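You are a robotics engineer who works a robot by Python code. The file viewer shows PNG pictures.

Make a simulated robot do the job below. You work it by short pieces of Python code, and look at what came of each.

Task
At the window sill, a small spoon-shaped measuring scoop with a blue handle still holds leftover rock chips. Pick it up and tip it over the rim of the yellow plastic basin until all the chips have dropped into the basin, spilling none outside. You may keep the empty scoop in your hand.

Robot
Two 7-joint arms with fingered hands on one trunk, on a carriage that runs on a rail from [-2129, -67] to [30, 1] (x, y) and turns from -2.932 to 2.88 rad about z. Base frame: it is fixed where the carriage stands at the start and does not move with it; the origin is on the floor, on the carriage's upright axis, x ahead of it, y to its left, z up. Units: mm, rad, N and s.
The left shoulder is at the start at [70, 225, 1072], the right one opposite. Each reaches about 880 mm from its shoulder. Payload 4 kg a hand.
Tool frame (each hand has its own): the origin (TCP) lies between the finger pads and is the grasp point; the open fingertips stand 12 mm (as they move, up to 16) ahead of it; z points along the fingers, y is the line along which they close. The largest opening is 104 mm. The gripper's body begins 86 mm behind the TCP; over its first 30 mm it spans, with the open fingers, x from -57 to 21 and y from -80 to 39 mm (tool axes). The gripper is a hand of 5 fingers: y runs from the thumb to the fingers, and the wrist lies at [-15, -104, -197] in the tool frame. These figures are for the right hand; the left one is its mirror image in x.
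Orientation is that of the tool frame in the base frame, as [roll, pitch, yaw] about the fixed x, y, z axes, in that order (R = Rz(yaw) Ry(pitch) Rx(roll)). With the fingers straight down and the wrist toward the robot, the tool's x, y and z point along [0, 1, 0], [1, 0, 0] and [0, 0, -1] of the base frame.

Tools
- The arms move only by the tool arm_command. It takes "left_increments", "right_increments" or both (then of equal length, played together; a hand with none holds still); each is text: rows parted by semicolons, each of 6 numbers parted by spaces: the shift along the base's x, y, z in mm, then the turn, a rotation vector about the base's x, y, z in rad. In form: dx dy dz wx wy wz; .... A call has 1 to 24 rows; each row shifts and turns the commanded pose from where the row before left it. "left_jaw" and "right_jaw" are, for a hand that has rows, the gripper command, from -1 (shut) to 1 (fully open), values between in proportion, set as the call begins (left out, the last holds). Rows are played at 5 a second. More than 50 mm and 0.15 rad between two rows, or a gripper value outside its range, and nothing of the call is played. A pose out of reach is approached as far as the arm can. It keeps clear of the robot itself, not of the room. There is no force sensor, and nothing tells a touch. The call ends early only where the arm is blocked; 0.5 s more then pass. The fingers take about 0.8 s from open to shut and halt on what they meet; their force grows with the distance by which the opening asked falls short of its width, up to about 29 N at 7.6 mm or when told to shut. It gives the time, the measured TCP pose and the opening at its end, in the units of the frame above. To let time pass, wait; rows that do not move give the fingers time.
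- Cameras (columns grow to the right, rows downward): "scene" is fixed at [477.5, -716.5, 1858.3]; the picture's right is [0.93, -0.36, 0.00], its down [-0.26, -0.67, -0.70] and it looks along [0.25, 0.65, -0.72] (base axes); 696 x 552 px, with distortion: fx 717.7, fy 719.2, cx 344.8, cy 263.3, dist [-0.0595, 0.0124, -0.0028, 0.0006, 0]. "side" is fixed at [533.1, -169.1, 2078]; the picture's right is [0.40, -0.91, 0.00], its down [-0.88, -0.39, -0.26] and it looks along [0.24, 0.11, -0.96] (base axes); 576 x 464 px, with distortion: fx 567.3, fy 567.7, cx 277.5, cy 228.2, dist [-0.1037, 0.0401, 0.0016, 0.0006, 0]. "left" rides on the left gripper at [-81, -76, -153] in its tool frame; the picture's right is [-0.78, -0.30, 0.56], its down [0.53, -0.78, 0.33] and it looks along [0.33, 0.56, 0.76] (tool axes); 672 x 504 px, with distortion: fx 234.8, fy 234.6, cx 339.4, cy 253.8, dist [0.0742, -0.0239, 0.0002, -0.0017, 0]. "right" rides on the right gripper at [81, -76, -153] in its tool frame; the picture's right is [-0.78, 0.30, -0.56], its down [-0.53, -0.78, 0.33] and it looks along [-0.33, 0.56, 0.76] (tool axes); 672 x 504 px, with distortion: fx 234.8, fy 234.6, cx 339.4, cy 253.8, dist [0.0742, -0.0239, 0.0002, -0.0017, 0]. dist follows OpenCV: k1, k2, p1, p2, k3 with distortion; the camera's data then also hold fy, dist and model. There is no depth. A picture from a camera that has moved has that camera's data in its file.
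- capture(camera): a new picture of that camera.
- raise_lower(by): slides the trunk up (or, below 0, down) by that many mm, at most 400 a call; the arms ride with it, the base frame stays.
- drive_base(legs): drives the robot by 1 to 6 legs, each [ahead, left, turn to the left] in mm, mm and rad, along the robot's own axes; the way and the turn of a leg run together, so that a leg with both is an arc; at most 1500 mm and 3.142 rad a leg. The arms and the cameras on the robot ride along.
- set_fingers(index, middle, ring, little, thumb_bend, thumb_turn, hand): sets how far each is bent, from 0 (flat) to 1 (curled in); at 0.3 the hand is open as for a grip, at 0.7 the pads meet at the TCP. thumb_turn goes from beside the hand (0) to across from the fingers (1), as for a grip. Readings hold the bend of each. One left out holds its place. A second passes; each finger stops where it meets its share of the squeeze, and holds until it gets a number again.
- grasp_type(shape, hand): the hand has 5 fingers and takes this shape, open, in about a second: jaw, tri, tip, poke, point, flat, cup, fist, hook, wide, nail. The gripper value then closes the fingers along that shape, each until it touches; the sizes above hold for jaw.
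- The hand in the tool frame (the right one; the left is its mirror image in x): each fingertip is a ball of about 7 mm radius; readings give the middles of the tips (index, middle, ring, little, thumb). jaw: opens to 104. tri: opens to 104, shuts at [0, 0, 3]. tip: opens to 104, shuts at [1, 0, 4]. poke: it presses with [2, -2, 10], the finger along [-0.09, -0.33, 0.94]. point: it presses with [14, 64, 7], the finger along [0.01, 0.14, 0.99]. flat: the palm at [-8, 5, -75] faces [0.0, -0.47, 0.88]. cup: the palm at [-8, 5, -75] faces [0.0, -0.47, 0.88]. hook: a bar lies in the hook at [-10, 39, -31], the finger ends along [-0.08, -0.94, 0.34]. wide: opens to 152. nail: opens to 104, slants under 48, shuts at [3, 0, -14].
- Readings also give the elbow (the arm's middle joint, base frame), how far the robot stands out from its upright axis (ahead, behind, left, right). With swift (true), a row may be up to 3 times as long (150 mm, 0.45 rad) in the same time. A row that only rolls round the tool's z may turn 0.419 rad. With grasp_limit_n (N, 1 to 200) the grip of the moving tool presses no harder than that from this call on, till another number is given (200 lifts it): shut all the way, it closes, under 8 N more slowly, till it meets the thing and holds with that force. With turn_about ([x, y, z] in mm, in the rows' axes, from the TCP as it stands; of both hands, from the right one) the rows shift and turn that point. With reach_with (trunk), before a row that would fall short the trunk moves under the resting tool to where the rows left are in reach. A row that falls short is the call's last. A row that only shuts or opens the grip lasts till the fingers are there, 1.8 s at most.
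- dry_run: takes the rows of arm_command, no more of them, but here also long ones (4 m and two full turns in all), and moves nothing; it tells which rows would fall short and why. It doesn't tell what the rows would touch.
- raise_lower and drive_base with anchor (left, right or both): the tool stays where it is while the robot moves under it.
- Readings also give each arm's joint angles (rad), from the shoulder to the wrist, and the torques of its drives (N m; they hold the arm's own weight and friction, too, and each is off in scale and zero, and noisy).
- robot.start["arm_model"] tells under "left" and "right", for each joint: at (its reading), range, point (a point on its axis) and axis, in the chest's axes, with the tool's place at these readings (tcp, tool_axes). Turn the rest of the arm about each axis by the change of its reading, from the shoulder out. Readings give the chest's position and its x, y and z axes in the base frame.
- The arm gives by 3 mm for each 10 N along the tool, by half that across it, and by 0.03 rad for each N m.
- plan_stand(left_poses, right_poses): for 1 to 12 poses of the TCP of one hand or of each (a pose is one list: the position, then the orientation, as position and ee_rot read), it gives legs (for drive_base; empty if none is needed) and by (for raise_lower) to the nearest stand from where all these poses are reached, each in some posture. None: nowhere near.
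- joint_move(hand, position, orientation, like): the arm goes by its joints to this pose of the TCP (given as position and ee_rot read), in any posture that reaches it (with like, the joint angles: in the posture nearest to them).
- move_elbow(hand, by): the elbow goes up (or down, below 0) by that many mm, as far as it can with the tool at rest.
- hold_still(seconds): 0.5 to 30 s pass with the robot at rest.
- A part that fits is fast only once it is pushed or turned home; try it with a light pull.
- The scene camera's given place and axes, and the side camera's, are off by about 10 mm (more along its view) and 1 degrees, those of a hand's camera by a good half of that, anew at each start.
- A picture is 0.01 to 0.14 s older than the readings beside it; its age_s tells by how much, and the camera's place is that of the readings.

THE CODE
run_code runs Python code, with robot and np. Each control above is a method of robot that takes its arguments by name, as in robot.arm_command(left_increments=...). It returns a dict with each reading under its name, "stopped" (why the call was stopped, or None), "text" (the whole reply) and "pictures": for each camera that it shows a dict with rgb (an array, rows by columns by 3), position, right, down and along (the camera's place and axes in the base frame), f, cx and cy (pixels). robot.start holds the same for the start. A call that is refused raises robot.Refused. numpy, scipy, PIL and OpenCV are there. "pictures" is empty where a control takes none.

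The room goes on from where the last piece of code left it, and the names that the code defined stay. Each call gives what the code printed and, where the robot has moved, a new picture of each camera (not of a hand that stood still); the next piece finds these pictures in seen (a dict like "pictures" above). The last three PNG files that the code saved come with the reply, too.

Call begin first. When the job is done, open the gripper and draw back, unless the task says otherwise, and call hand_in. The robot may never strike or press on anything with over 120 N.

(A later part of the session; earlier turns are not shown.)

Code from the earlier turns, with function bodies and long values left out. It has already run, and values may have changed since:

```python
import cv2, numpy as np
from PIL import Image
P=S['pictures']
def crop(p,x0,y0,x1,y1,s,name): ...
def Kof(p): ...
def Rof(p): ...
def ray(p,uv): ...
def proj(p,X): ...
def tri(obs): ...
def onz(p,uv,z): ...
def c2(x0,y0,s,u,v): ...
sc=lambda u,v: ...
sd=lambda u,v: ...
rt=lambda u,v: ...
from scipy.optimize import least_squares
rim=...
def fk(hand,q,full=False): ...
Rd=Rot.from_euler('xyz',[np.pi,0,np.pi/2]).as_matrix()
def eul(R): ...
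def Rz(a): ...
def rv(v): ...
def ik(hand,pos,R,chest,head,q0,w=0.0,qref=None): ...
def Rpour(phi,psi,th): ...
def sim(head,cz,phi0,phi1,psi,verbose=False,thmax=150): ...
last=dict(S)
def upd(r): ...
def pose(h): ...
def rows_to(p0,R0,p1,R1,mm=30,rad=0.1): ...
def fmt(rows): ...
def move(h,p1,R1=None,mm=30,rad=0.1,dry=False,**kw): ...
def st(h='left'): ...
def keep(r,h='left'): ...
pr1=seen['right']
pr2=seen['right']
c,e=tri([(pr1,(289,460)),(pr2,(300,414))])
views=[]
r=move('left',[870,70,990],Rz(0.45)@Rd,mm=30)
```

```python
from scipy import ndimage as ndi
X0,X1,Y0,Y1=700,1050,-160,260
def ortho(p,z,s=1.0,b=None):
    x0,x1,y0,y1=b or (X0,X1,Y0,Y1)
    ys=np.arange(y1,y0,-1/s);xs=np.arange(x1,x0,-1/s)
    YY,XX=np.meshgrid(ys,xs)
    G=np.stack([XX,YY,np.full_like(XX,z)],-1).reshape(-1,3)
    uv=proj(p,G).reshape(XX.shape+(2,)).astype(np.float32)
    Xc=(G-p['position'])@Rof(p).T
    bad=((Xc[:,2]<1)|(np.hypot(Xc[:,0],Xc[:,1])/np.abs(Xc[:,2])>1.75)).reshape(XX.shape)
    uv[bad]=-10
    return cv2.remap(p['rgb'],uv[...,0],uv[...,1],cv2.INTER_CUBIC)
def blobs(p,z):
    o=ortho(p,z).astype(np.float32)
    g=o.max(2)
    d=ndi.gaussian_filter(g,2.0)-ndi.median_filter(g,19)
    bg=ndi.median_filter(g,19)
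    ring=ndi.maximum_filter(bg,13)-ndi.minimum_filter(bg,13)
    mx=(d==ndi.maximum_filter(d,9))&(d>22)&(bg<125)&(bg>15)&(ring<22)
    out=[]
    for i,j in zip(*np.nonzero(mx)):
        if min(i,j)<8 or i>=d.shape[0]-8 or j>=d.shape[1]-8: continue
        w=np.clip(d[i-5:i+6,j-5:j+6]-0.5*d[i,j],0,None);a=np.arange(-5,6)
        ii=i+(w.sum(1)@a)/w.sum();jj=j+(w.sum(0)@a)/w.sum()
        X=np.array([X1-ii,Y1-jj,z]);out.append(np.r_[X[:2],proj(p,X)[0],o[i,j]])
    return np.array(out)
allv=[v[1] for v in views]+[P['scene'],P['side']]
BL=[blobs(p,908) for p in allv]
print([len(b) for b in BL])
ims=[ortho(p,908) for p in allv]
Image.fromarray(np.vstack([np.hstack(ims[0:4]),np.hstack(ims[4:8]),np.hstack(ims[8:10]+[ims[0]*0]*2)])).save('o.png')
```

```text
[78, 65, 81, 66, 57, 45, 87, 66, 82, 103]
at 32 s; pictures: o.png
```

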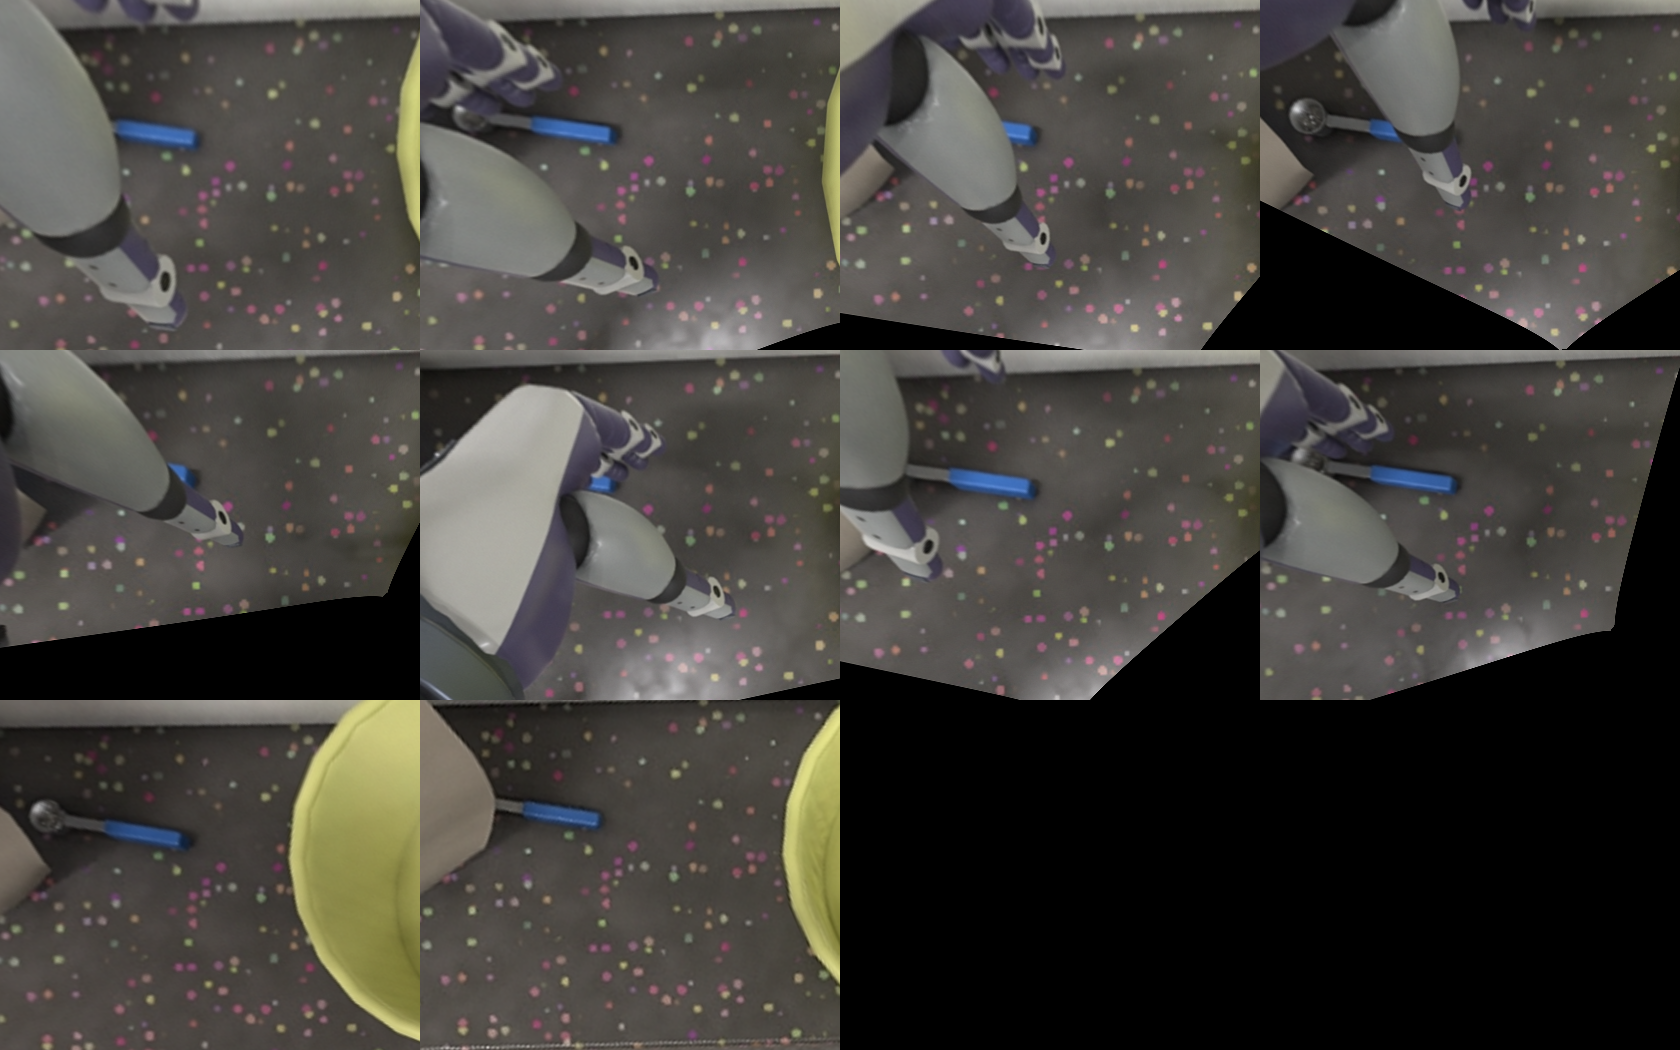

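```python
from scipy.spatial import cKDTree
ref=BL[9]
def match(B):
    T=cKDTree(ref[:,:2]);best=(0,)
    for dx in range(-10,36,2):
        for dy in range(-24,25,2):
            d,_=T.query(B[:,:2]+[dx,dy]);s=np.exp(-d**2/18).sum()
            if s>best[0]:best=(s,dx,dy)
    Q=B[:,:2]+best[1:]
    for th in (5,5,4,4,3,3,3):
        d,i=T.query(Q);m=d<th
        H,_=cv2.findHomography(B[m,:2],ref[i[m],:2],0)
        Q=cv2.perspectiveTransform(B[None,:,:2],H)[0]
    d,i=T.query(Q);m=d<2.2
    return [(int(a),B[k,2:4]) for k,a in enumerate(i) if m[k]]
M=[match(B) for B in BL[:9]]+[[(i,b[2:4]) for i,b in enumerate(ref)]]
print([len(m) for m in M])
cnt=np.bincount([i for m in M for i,_ in m],minlength=len(ref));ids=[i for i in range(len(ref)) if cnt[i]>=3];ix={i:k for k,i in enumerate(ids)}
OB=[(np.array([ix[i] for i,_ in m if i in ix]),np.array([u for i,u in m if i in ix])) for m in M]
def adj(p,c,extra=None):
    R=Rof(p);q=dict(p)
    pos=np.array(p['position'])+R.T@c[:3];R=rv(c[3:6]).T@R
    if extra is not None:
        pos=pos+extra[:3];R=R@rv(extra[3:]).T
    q['position']=pos;q['right'],q['down'],q['along']=R;return q
nv=8
def unpack(x): return x[0:6],x[6:12],x[12:18],x[18],x[19:19+6*nv].reshape(nv,6),x[19+6*nv:].reshape(-1,2)
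def res(x):
    ch,cs,cd,z,E,D=unpack(x);D3=np.c_[D,np.full(len(D),z)];out=[]
    for k,(p,(i,uv)) in enumerate(zip(allv,OB)):
        q=adj(p,ch,E[k]) if k<nv else adj(p,cs if k==8 else cd)
        out.append((proj(q,D3[i])-uv).ravel()/0.5)
    out+=[ch[:3]/4,ch[3:]/.008,cs[:3]/10,cs[3:]/.017,cd[:3]/10,cd[3:]/.017,(E[:,:3]/0.5).ravel(),(E[:,3:]/0.002).ravel()]
    return np.concatenate(out)
x0=np.r_[np.zeros(18),908,np.zeros(6*nv),(ref[ids,:2]-[15,0]).ravel()]
sol=least_squares(res,x0,loss='soft_l1',f_scale=2,x_scale='jac')
CH,CS,CD,ZS,E,D=unpack(sol.x)
np.set_printoptions(suppress=True,precision=4,linewidth=160)
print(CH,CS,CD,ZS,E,sep='\n');print(np.std(sol.fun)*.5)
cov=np.linalg.inv(sol.jac.T@sol.jac);print(np.sqrt(np.diag(cov))[:19])
V=[adj(p,CH,E[k]) for k,p in enumerate(allv[:8])]+[adj(P['scene'],CS),adj(P['side'],CD)]
```

```text
[72, 56, 64, 54, 46, 37, 72, 55, 75, 103]
[-7.1661  3.9009  1.3206  0.0095 -0.0087  0.0012]
[ 1.2964  0.1423  1.8919  0.0042  0.0017 -0.0234]
[-2.3742  6.4471  4.9676 -0.0066  0.0032 -0.0031]
920.1574772257097
[[ 0.1379 -0.025   0.2097  0.0007 -0.0007 -0.0004]
 [ 0.2215  0.0816  0.001   0.0005  0.0001 -0.0012]
 [-0.1287 -0.3226  0.2772  0.0002  0.0006  0.0019]
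 [-0.0197  0.1676 -0.0749  0.0001  0.0003 -0.0003]
 [-0.2368  0.4117  0.014   0.0008  0.0004 -0.0006]
 [-0.0916 -0.2766 -0.6845 -0.0013 -0.      0.0004]
 [-0.1744  0.1382  0.1938 -0.     -0.0003 -0.0004]
 [ 0.3109 -0.1704 -0.0188 -0.0001 -0.0011  0.0008]]
0.1026259157436838
[0.7243 0.7101 1.0308 0.002  0.0017 0.0027 3.6135 3.1709 3.6396 0.0025 0.0029 0.0027 5.5723 5.8181 3.4825 0.0049 0.0047 0.0032 1.1451]
at 32 s; pictures: none, as the robot has not moved
```

```python
def tile(p,X,half=45,s=8):
    u,v=proj(p,X)[0];x0=int(u-half);y0=int(v-half*0.6)
    im=cv2.warpAffine(p['rgb'],np.array([[s,0,-x0*s+(s-1)/2],[0,s,-y0*s+(s-1)/2]],float),(int(2*half*s),int(1.2*half*s)),flags=cv2.INTER_CUBIC)
    return im,(x0,y0,s)
def gam(im,g=0.7): return (255*(im/255.)**g).astype(np.uint8)
ims=[ortho(V[k],931,4,(885,965,40,240)) for k in (1,3,6,7,8,9)]
Image.fromarray(gam(np.vstack([np.hstack(ims[0:2]),np.hstack(ims[2:4]),np.hstack(ims[4:6])]))).save('o.png')
# handle silhouettes -> box fit
def bluemask(p):
    im=p['rgb'].astype(np.float32);return im[...,2]-im[...,0]
cont={}
for k in (1,6,7,8,9):
    p=V[k];u,v=proj(p,[920,110,926])[0];x0,y0=int(u-50),int(v-50)
    b=cv2.resize(bluemask(p)[y0:y0+100,x0:x0+100],None,fx=4,fy=4,interpolation=cv2.INTER_CUBIC)
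    cs,_=cv2.findContours((b>38).astype(np.uint8),cv2.RETR_EXTERNAL,cv2.CHAIN_APPROX_NONE)
    c=max(cs,key=cv2.contourArea)[:,0].astype(float)
    cont[k]=((c+.5)/4-.5+[x0,y0])[::6]
def box(x):
    cx,cy,cz,yaw,L,W,H,pit=x
    c=np.array([[a*W/2,b*L/2,d*H/2] for a in(-1,1) for b in(-1,1) for d in(-1,1)])
    return c@(Rz(yaw)@rv([pit,0,0])).T+[cx,cy,cz]
def rb(x):
    o=[]
    for k,c in cont.items():
        h=cv2.convexHull(proj(V[k],box(x)).astype(np.float64).astype(np.float32))
        o+=[cv2.pointPolygonTest(h,(float(a),float(b)),True) for a,b in c]
    return np.array(o)
sb=least_squares(rb,[920,108,926,-0.1,72,14,10,0.001],diff_step=None,x_scale=[1,1,1,.02,1,1,1,.02],loss='soft_l1',f_scale=.5,jac=lambda x:np.array([(rb(x+d)-rb(x-d))/(2*d.sum()) for d in np.diag([.2,.2,.2,.004,.2,.2,.2,.004])]).T)
print(sb.x,np.std(sb.fun))
```

```text
[913.1423 104.5109 928.9921  -0.1494  70.6351  12.5104  13.0377  -0.0038] 0.29804942088196673
at 32 s; pictures: o.png
```

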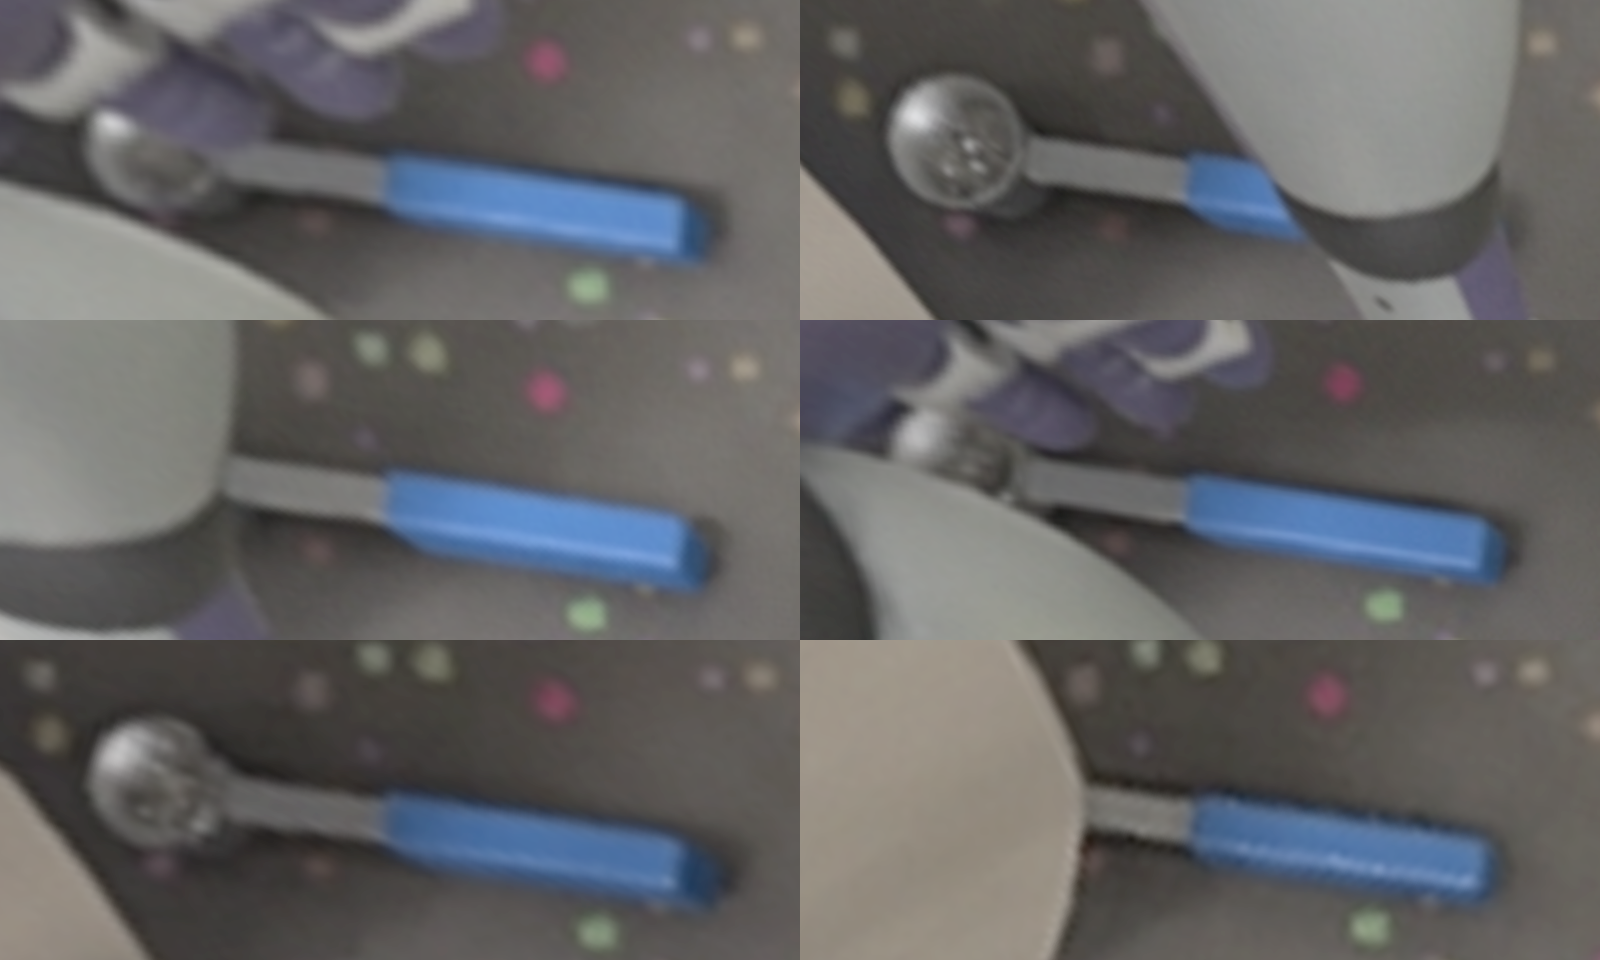

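```python
SC,SD=V[8],V[9]
print('corner',tri([(SC,(367.5,231.5)),(SD,(195,156.5)),(V[3],(287,447))]))
def raypts(p,uv,zs): return [onz(p,uv,z)[:2].round().tolist() for z in zs]
# curtain right edge: match silhouettes scene vs side by height
se=[(386,212),(389,200),(394,170),(399,125),(403,70),(406,20)]
de=[(209,138),(208,120),(202,95),(190,55),(180,25),(172,0)]
def dense(e): 
    e=np.array(e,float);t=np.linspace(0,len(e)-1,120);return np.c_[np.interp(t,range(len(e)),e[:,0]),np.interp(t,range(len(e)),e[:,1])]
for a in se:
    best=min((tri([(SC,a),(SD,tuple(b))]) for b in dense(de)),key=lambda r:r[1][0]);print(a,best)
print('wall',[onz(SC,uv,ZS)[:2] for uv in [(400,168),(450,240),(500,308),(620,472)]])
def rr(x):
    o=[]
    for p,k in((SC,'scene'),(SD,'side')):
        o+=[np.linalg.norm(np.array(ray(p,uv)[0]+ray(p,uv)[1]*(x[2]-p['position'][2])/ray(p,uv)[1][2])[:2]-x[:2])-x[3] for uv in rim[k]]
    return o
s=least_squares(rr,[850,-290,1040,175]);print('basin',s.x,np.std(s.fun));BAS=s.x
print('bowl',tri([(V[3],tuple(proj(V[3],[965-140/4,240-155/4,931])[0])),(SC,tuple(proj(SC,[965-142/4,240-155/4,931])[0])),(V[1],tuple(proj(V[1],[965-150/4,240-152/4,931])[0]))]))
im,_=tile(V[3],[927,198,932],22,18);im2,_=tile(SC,[927,198,932],22,18)
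Image.fromarray(gam(np.hstack([im,im2]))).save('a.png')
```

```text
corner (array([867.8, 170.1, 957.3]), [2.1, 4.0, 2.5])
(386, 212) (array([ 892.5,  142.2, 1024. ]), [5.7, 5.7])
(389, 200) (array([ 885.3,  130.9, 1060.4]), [0.1, 0.1])
(394, 170) (array([ 887.4,  125.2, 1128.5]), [0.2, 0.2])
(399, 125) (array([ 888.7,  124. , 1216.7]), [0.0, 0.0])
(403, 70) (array([ 887.7,  124.7, 1311.9]), [0.4, 0.4])
(406, 20) (array([ 887.5,  127.6, 1388.3]), [0.3, 0.3])
wall [array([1018.5,  368. ]), array([1021.7,  134.8]), array([1029. ,  -48.5]), array([1042.4, -387.1])]
basin [ 851.472  -293.5571 1039.2721  174.0639] 1.7539802296281832
bowl (array([920.4, 183.8, 948.4]), [0.3, 0.5, 0.3])
at 32 s; pictures: a.png
```

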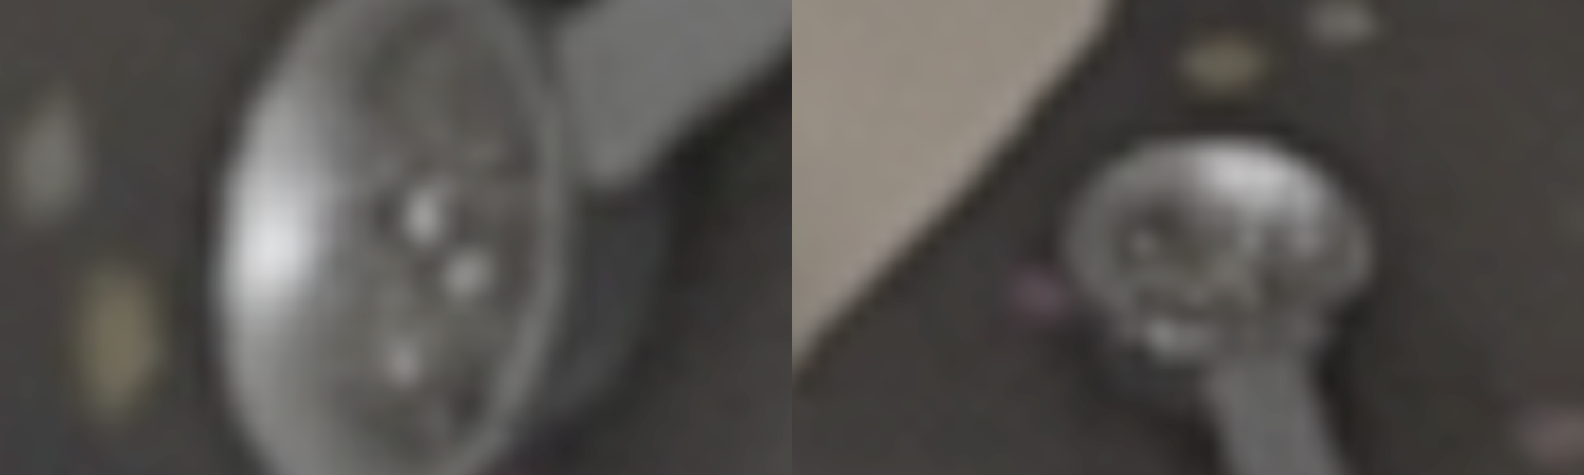

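```python
ims=[]
for k in range(8):
    im=V[k]['rgb'].copy()
    for c,col in (((887,125),(255,0,0)),((900,160),(0,255,0)),((930,190),(0,0,255))):
        for z in range(960,1400,20):
            X=np.array([c[0],c[1],z]);Xc=Rof(V[k])@(X-V[k]['position'])
            if Xc[2]>0 and np.hypot(*Xc[:2])/Xc[2]<1.7:
                u,v=proj(V[k],X)[0];cv2.circle(im,(int(u),int(v)),3 if z%100==0 else 1,col,-1)
    ims.append(im[:,:450])
Image.fromarray(np.vstack([np.hstack(ims[:4]),np.hstack(ims[4:])])).save('a.png')
for k in range(8): print(k,V[k]['position'])
```

```text
0 [ 703.8131  -87.9322 1324.9738]
1 [ 809.284   -92.5095 1212.4004]
2 [ 770.8157  -52.0312 1163.656 ]
3 [ 797.3024  -36.055  1165.6246]
4 [ 758.9376  -70.9988 1122.8886]
5 [ 826.8873  -44.8457 1191.4774]
6 [ 781.4463  -46.7637 1154.3194]
7 [ 832.9676  -27.5469 1142.8726]
at 32 s; pictures: a.png
```

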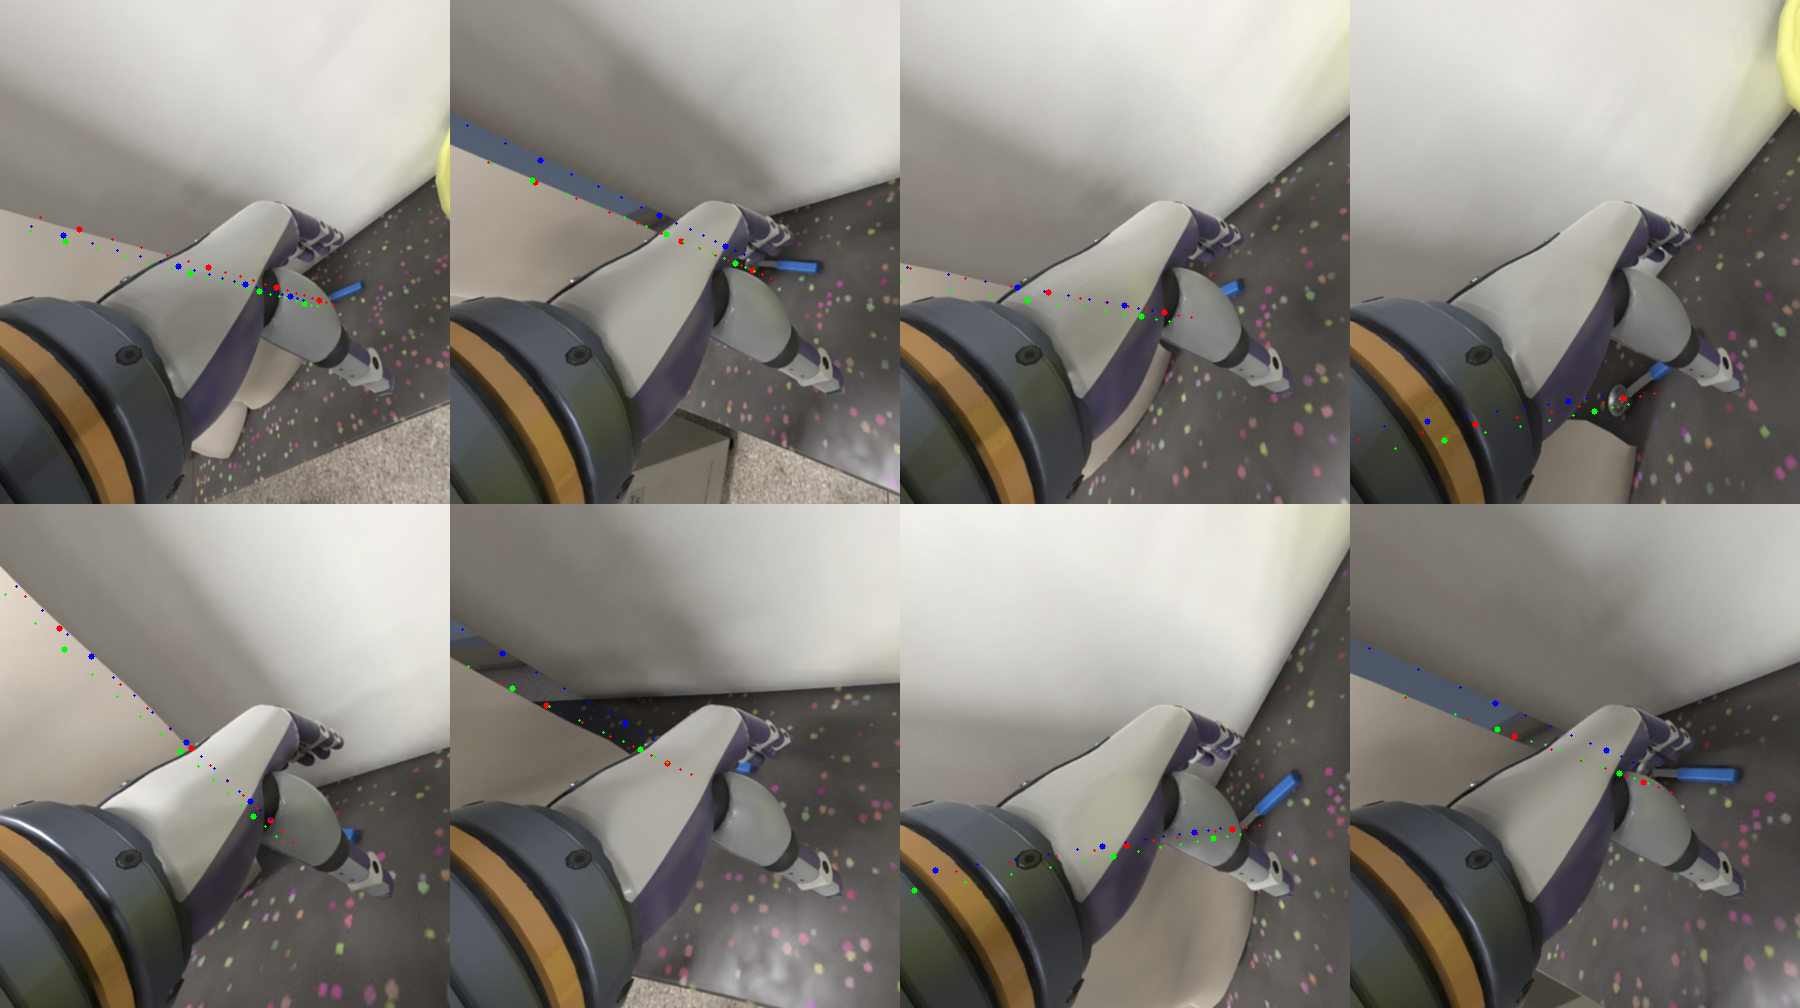

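```python
YAW=-0.149;LEAN=np.radians(15)
RG=Rz(YAW)@rv([LEAN,0,0])@Rd
r=move('left',[880,30,1000],Rz(0.2)@Rd,mm=30)
r=move('left',[895,25,1000],RG,mm=30)
r=upd(robot.grasp_type(shape='tri',hand='left'));print(last['left_grip_width'],last['left_fingertips'])
for j in (0.0,-0.4,-0.6,-0.75,-0.4):
    r=upd(robot.arm_command(left_increments='0 0 0 0 0 0',left_jaw=j));print(j,last['left_grip_width'],last['left_fingertips'],last['left_bend'])
st()
```

```text
101.8 [[-9.2, 57.9, 2.8], [8.8, 59.2, 3.7], [27.0, -7.1, -51.6], [36.7, -9.1, -56.6], [1.1, -58.8, 1.9]]
0.0 48.1 [[-9.0, 30.1, 2.3], [9.6, 30.2, 3.4], [25.2, -7.4, -55.7], [36.0, -8.3, -63.1], [0.0, -30.7, 1.9]] [0.52, 0.52, 0.96, 0.96, 0.52, 1.0]
-0.4 29.6 [[-8.4, 22.0, 3.7], [7.2, 22.0, 3.7], [24.8, -6.9, -56.0], [36.0, -8.3, -63.1], [0.1, -22.6, 2.9]] [0.58, 0.58, 0.95, 0.96, 0.59, 1.0]
-0.6 19.0 [[-7.7, 14.8, 2.8], [8.4, 14.5, 2.9], [25.0, -6.5, -56.2], [36.0, -8.3, -63.1], [-1.0, -9.5, 1.3]] [0.65, 0.65, 0.95, 0.96, 0.64, 1.0]
-0.75 13.4 [[-9.1, 13.0, 3.7], [9.4, 13.9, 4.3], [25.0, -6.5, -56.2], [37.1, -8.3, -61.7], [0.5, -12.9, 2.6]] [0.65, 0.65, 0.95, 0.96, 0.65, 1.0]
-0.4 31.9 [[-9.2, 22.7, 4.2], [8.9, 23.4, 3.4], [25.2, -7.1, -55.1], [37.1, -8.3, -61.7], [-0.2, -23.5, 2.4]] [0.58, 0.58, 0.95, 0.96, 0.58, 1.0]
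left position [893.9, 25.5, 999.3]
left ee_rot [-3.135, -0.263, 1.424]
left grip_width 31.9
left joint angles [1.134, 1.468, -1.119, 1.363, 0.916, -1.244, 0.703]
left elbow [556.2, 231.3, 1192.9]
chest [28.1, 0.4, 1207.4] [28.5, -0.5, -0.951] t 40.9
at 41 s; pictures: scene, left, side
```

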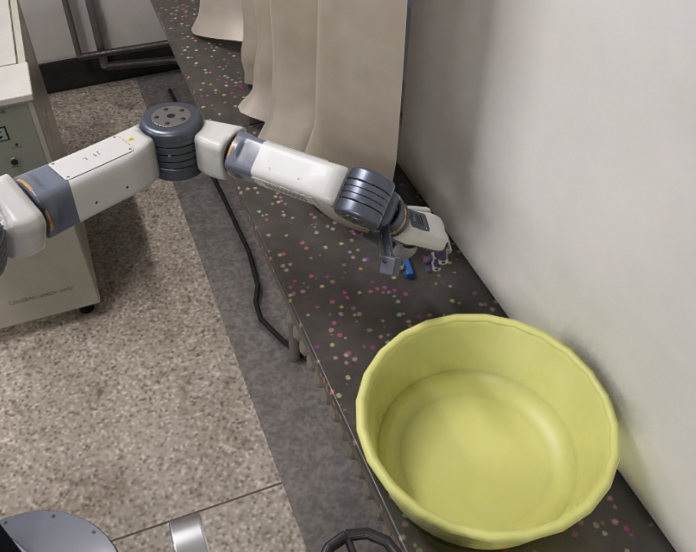

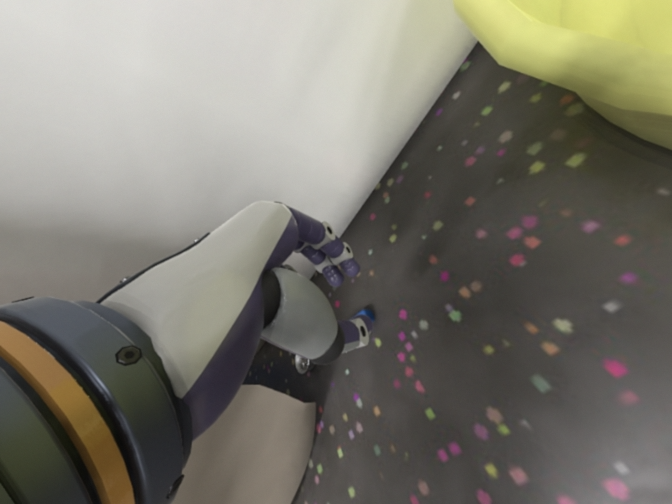

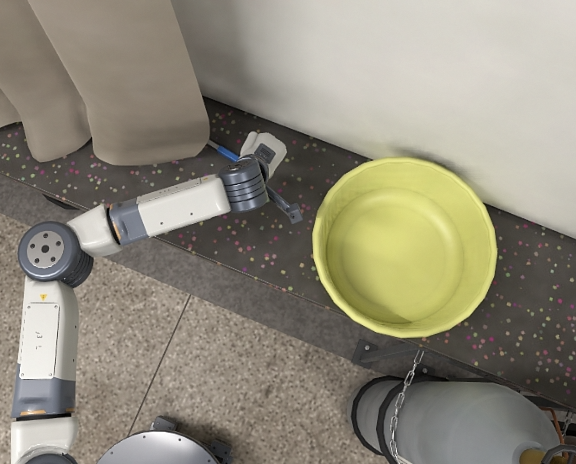

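```python
# curtain edge by sight lines at given heights
def edge_line(p,z,c0=(887,128)):
    # scan across the edge in the plane z, perpendicular to the sight direction
    o=p['position'][:2];d=np.array(c0)-o;d/=np.linalg.norm(d);n=np.array([d[1],-d[0]])
    t=np.arange(-25,25,0.25);X=np.c_[np.array(c0)+t[:,None]*n,np.full(len(t),z)]
    uv=proj(p,X).astype(np.float32)
    if uv.min()<1 or uv[:,0].max()>p['rgb'].shape[1]-2 or uv[:,1].max()>p['rgb'].shape[0]-2: return None
    c=cv2.remap(p['rgb'].astype(np.float32),uv[None,:,0],uv[None,:,1],cv2.INTER_LINEAR)[0]
    g=np.linalg.norm(ndi.gaussian_filter1d(c,4,axis=0,order=1),axis=1);i=g.argmax()
    q=X[i,:2];d=q-o;d/=np.linalg.norm(d);n=np.array([d[1],-d[0]]);return n,n@q,t[i],g[i]
for z in (1000,1020,1040,1060,1080,1100,1130,1160,1200):
    L={k:edge_line(V[k],z) for k in (5,8,9)}
    L={k:v for k,v in L.items() if v}
    A=np.array([v[0] for v in L.values()]);b=np.array([v[1] for v in L.values()])
    x=np.linalg.lstsq(A,b,rcond=None)[0];x2=np.linalg.lstsq(A[-2:],b[-2:],rcond=None)[0]
    print(z,x.round(1),x2.round(1),(A@x-b).round(1),list(L))
# handle top corners
ims=[]
for k in (1,6,7,8,9):
    im,(x0,y0,s)=tile(V[k],[913,104,929],40,7)
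    im=gam(im).copy()
    for X in box([913.1,104.5,928,-0.149,71,13,15.4,0]):
        u,v=(proj(V[k],X)[0]-[x0,y0])*s+(s-1)/2;cv2.circle(im,(int(u),int(v)),2,(255,0,0) if X[2]>928 else (255,255,0),-1)
    ims.append(im)
Image.fromarray(np.vstack([np.hstack(ims[:3]),np.hstack(ims[3:]+[ims[0]*0])])).save('a.png')
```

```text
1000 [898.2 110.6] [897.5 109.9] [-0.4  0.4 -0. ] [5, 8, 9]
1020 [918.6 186.3] [883.8 156.2] [-20.   18.9   1.2] [5, 8, 9]
1040 [876.9 133.7] [888.9 146.6] [ 3.8 -5.3  1.8] [5, 8, 9]
1060 [886.8 133. ] [887.5 133.6] [ 0.2 -0.3  0.1] [5, 8, 9]
1080 [884.5 126.5] [884.8 126.8] [ 0.1 -0.1  0. ] [5, 8, 9]
1100 [884.6 123.5] [884.5 123.3] [-0.   0.1 -0. ] [5, 8, 9]
1130 [886.5 122.5] [886.5 122.5] [0. 0.] [8, 9]
1160 [887.6 122.4] [887.6 122.4] [0. 0.] [8, 9]
1200 [888.4 124.6] [888.4 124.6] [0. 0.] [8, 9]
at 41 s; pictures: a.png
```

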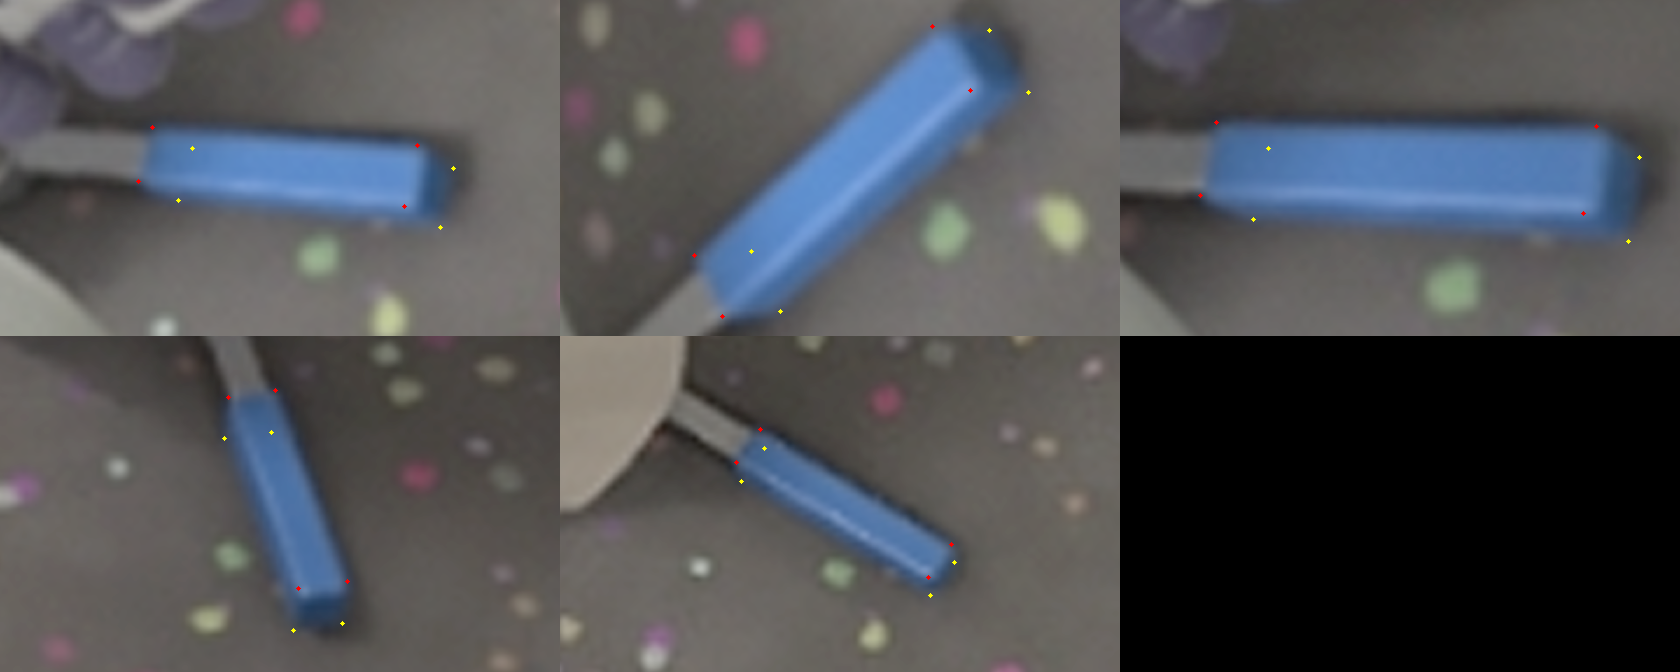

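```python
LEAN=np.radians(12)
RG=Rz(YAW)@rv([LEAN,0,0])@Rd
AX=Rz(YAW)@np.array([0,1.,0]); LAT=Rz(YAW)@np.array([1.,0,0])
HC=np.array([913.1,104.5,0]); G=HC-22*AX; G[2]=933
print(G)
r=move('left',G-35*AX+[0,0,25],RG,mm=15)
r=move('left',G-35*AX+[0,0,8],RG,mm=6);st()
def cam(n): 
    p=robot.capture(camera=n)['pictures'][n]
    return adj(p,{'left':CH,'scene':CS,'side':CD}[n]) if n!='right' else p
def tips():
    p,R=pose('left');return np.array(last['left_fingertips'])@R.T+p
def show(name='a.png',cams=('left','scene'),X=None,half=(60,40),extra=[]):
    ims=[]
    for n,h in zip(cams,half):
        p=cam(n);im,(x0,y0,s)=tile(p,pose('left')[0] if X is None else X,h,420//h);im=gam(im).copy()
        for Y in list(tips()[[0,1,4]]):
            u,v=(proj(p,Y)[0]-[x0,y0])*s+(s-1)/2;rad=7*p['f']/np.linalg.norm(Y-p['position'])*s
            cv2.circle(im,(int(u),int(v)),int(rad),(255,255,0),1)
        for Y in extra:
            u,v=(proj(p,Y)[0]-[x0,y0])*s+(s-1)/2;cv2.circle(im,(int(u),int(v)),2,(255,0,0),-1)
        ims.append(cv2.resize(im,(840,504)))
    Image.fromarray(np.hstack(ims)).save(name)
HB=box([913.0,103.8,927.3,-0.149,72,13,12.6,0.02])
show(extra=HB);print(tips())
```

```text
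[909.8341  82.7438 933.    ]
left position [905.9, 47.4, 943.4]
left ee_rot [3.139, -0.211, 1.425]
left grip_width 31.9
left joint angles [1.019, 1.487, -1.173, 1.286, 0.976, -1.019, 0.744]
left elbow [554.8, 235.4, 1187.7]
chest [28.2, 0.3, 1207.4] [28.5, -0.5, -0.951] t 43.0
[[ 927.1889   36.0582  937.4239]
 [ 930.4263   53.3014  941.9987]
 [ 900.6379   61.4182 1002.5376]
 [ 900.9235   71.7407 1011.4805]
 [ 882.702    51.1296  940.9518]]
at 43 s; pictures: scene, left, side, a.png
```

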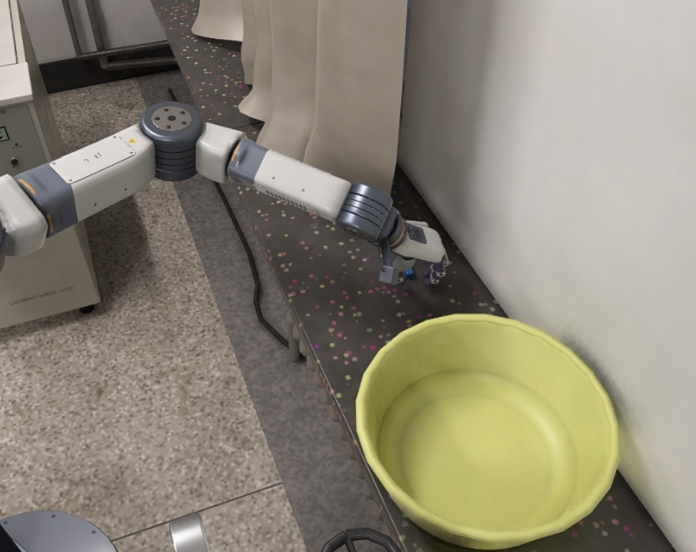

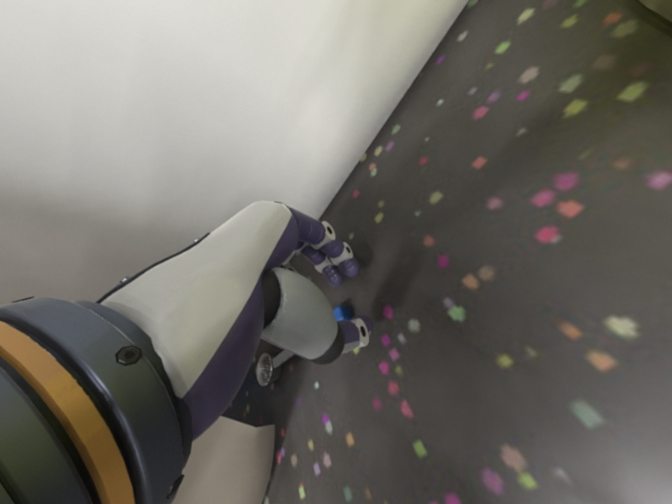

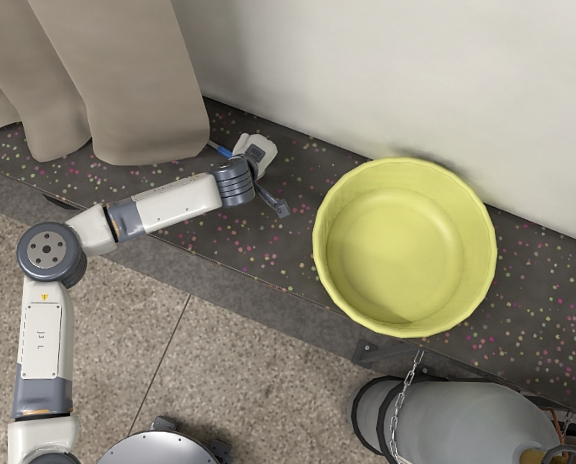

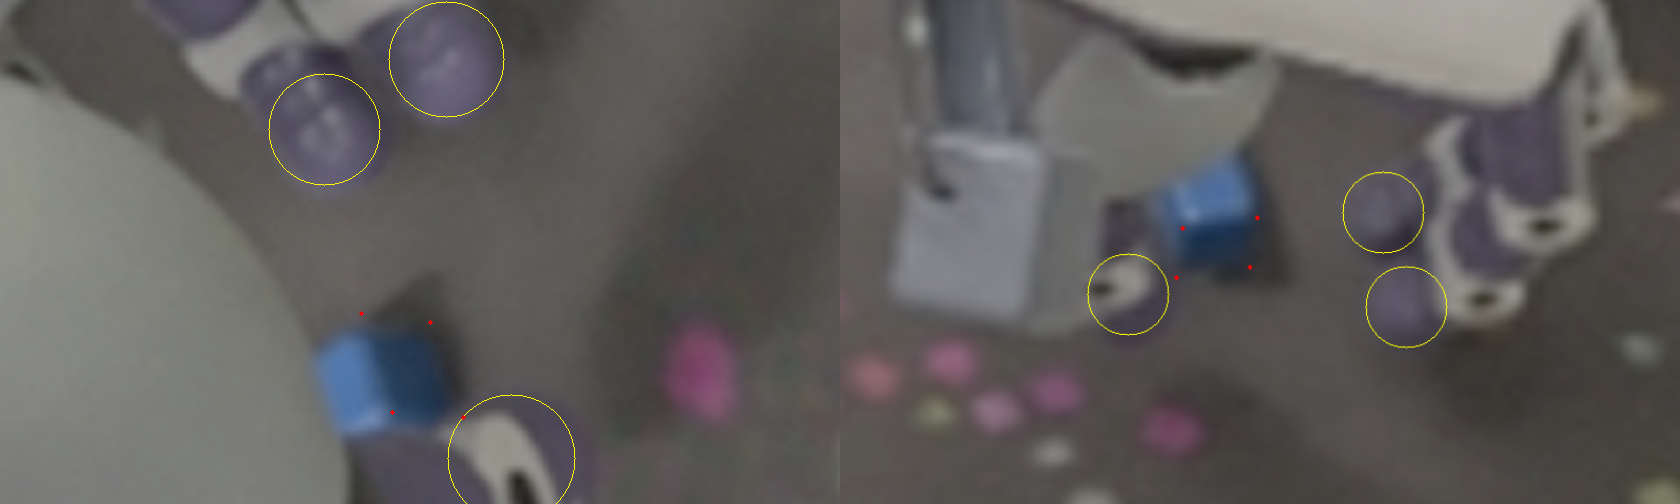

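```python
G=HC-20*AX; G[2]=933
r=move('left',G-35*AX+[0,0,1.5],RG,mm=3);st()
r=move('left',G-12*AX+[0,0,1.5],RG,mm=5);st()
show(extra=HB);print(tips())
```

```text
left position [904.4, 50.2, 933.8]
left ee_rot [3.138, -0.209, 1.426]
left grip_width 32.3
left joint angles [0.998, 1.492, -1.183, 1.29, 0.976, -0.991, 0.763]
left elbow [550.4, 238.5, 1190.5]
chest [27.8, 0.2, 1207.4] [28.5, -0.5, -0.951] t 44.2
left position [908.6, 72.0, 933.8]
left ee_rot [3.142, -0.207, 1.421]
left grip_width 32.2
left joint angles [0.981, 1.527, -1.189, 1.267, 1.028, -0.946, 0.709]
left elbow [545.0, 244.3, 1195.5]
chest [27.8, 0.3, 1207.4] [28.5, -0.5, -0.951] t 45.5
[[ 929.7877   60.2855  928.65  ]
 [ 933.141    77.8134  932.2924]
 [ 903.5921   86.2439  992.9058]
 [ 903.9437   96.5967 1001.8111]
 [ 885.4063   75.7995  931.4195]]
at 46 s; pictures: scene, left, side, a.png
```

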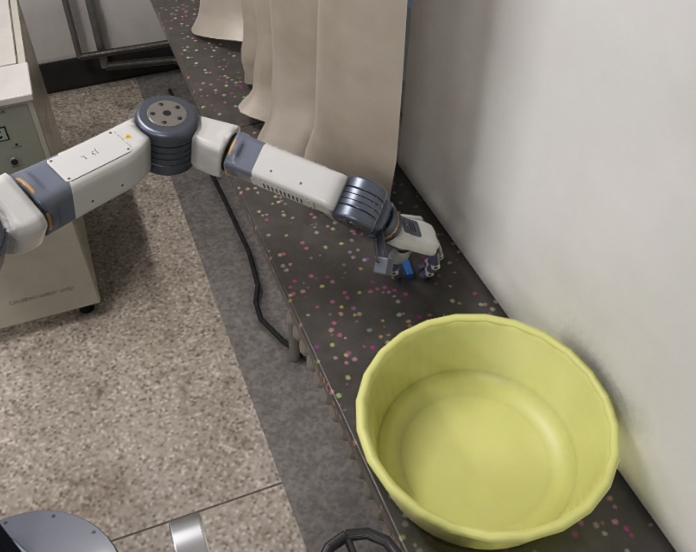

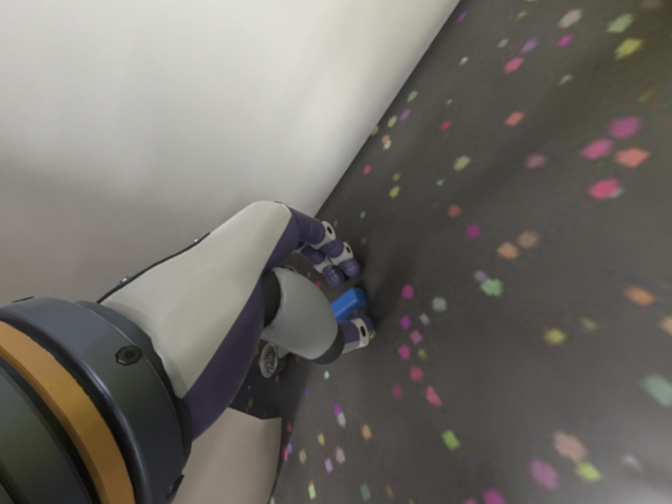

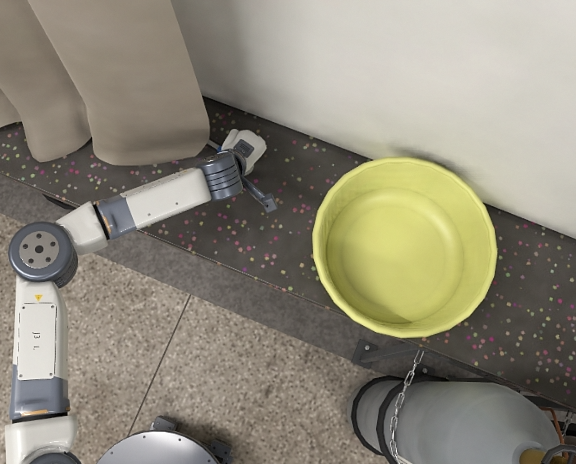

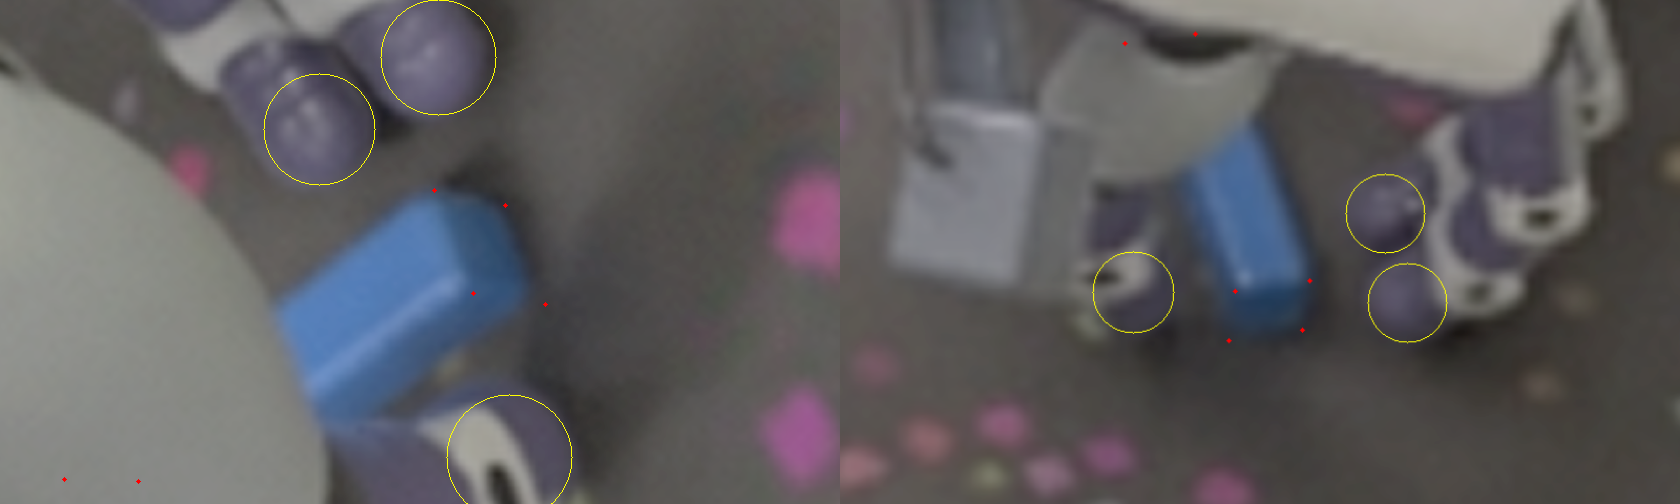

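```python
r=upd(robot.arm_command(left_increments=fmt([np.r_[AX*4.2+[0,0,-0.3],0,0,0]]*3)));st();print(last['left_joint torques'])
show(extra=HB);print(tips())
p=cam('side');im,(x0,y0,s)=tile(p,[887,110,1050],50,8);im=gam(im).copy()
pp,R=pose('left')
for Y,col in [([887.5,133,1060],(255,0,0)),([885,127,1080],(255,0,0)),([884.5,123.5,1100],(255,0,0)),(pp+R@[57,-20,-116],(0,255,0)),(pp+R@[57,20,-86],(0,255,0)),(pp+R@[57,-50,-129],(0,255,0))]:
    u,v=(proj(p,Y)[0]-[x0,y0])*s+(s-1)/2;cv2.circle(im,(int(u),int(v)),3,col,-1);print(np.round(Y))
Image.fromarray(im).save('b.png')
```

```text
left position [911.3, 84.2, 935.1]
left ee_rot [3.142, -0.207, 1.419]
left grip_width 32.2
left joint angles [0.97, 1.545, -1.192, 1.257, 1.052, -0.92, 0.686]
left elbow [544.9, 251.9, 1195.1]
chest [28.8, 0.3, 1206.9] [28.5, -0.6, -0.951] t 46.4
[6.59, 10.17, 6.39, 0.15, -0.44, 0.36, 0.2]
[[ 932.4642   72.4432  929.95  ]
 [ 935.8526   89.9643  933.5924]
 [ 906.3206   98.4539  994.2058]
 [ 906.6929  108.806  1003.1111]
 [ 888.114    88.0458  932.7195]]
[ 888.  133. 1060.]
[ 885  127 1080]
[ 884.  124. 1100.]
[ 896.  119. 1060.]
[ 937.  119. 1031.]
[ 866.  121. 1073.]
at 46 s; pictures: scene, left, side, a.png, b.png
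```

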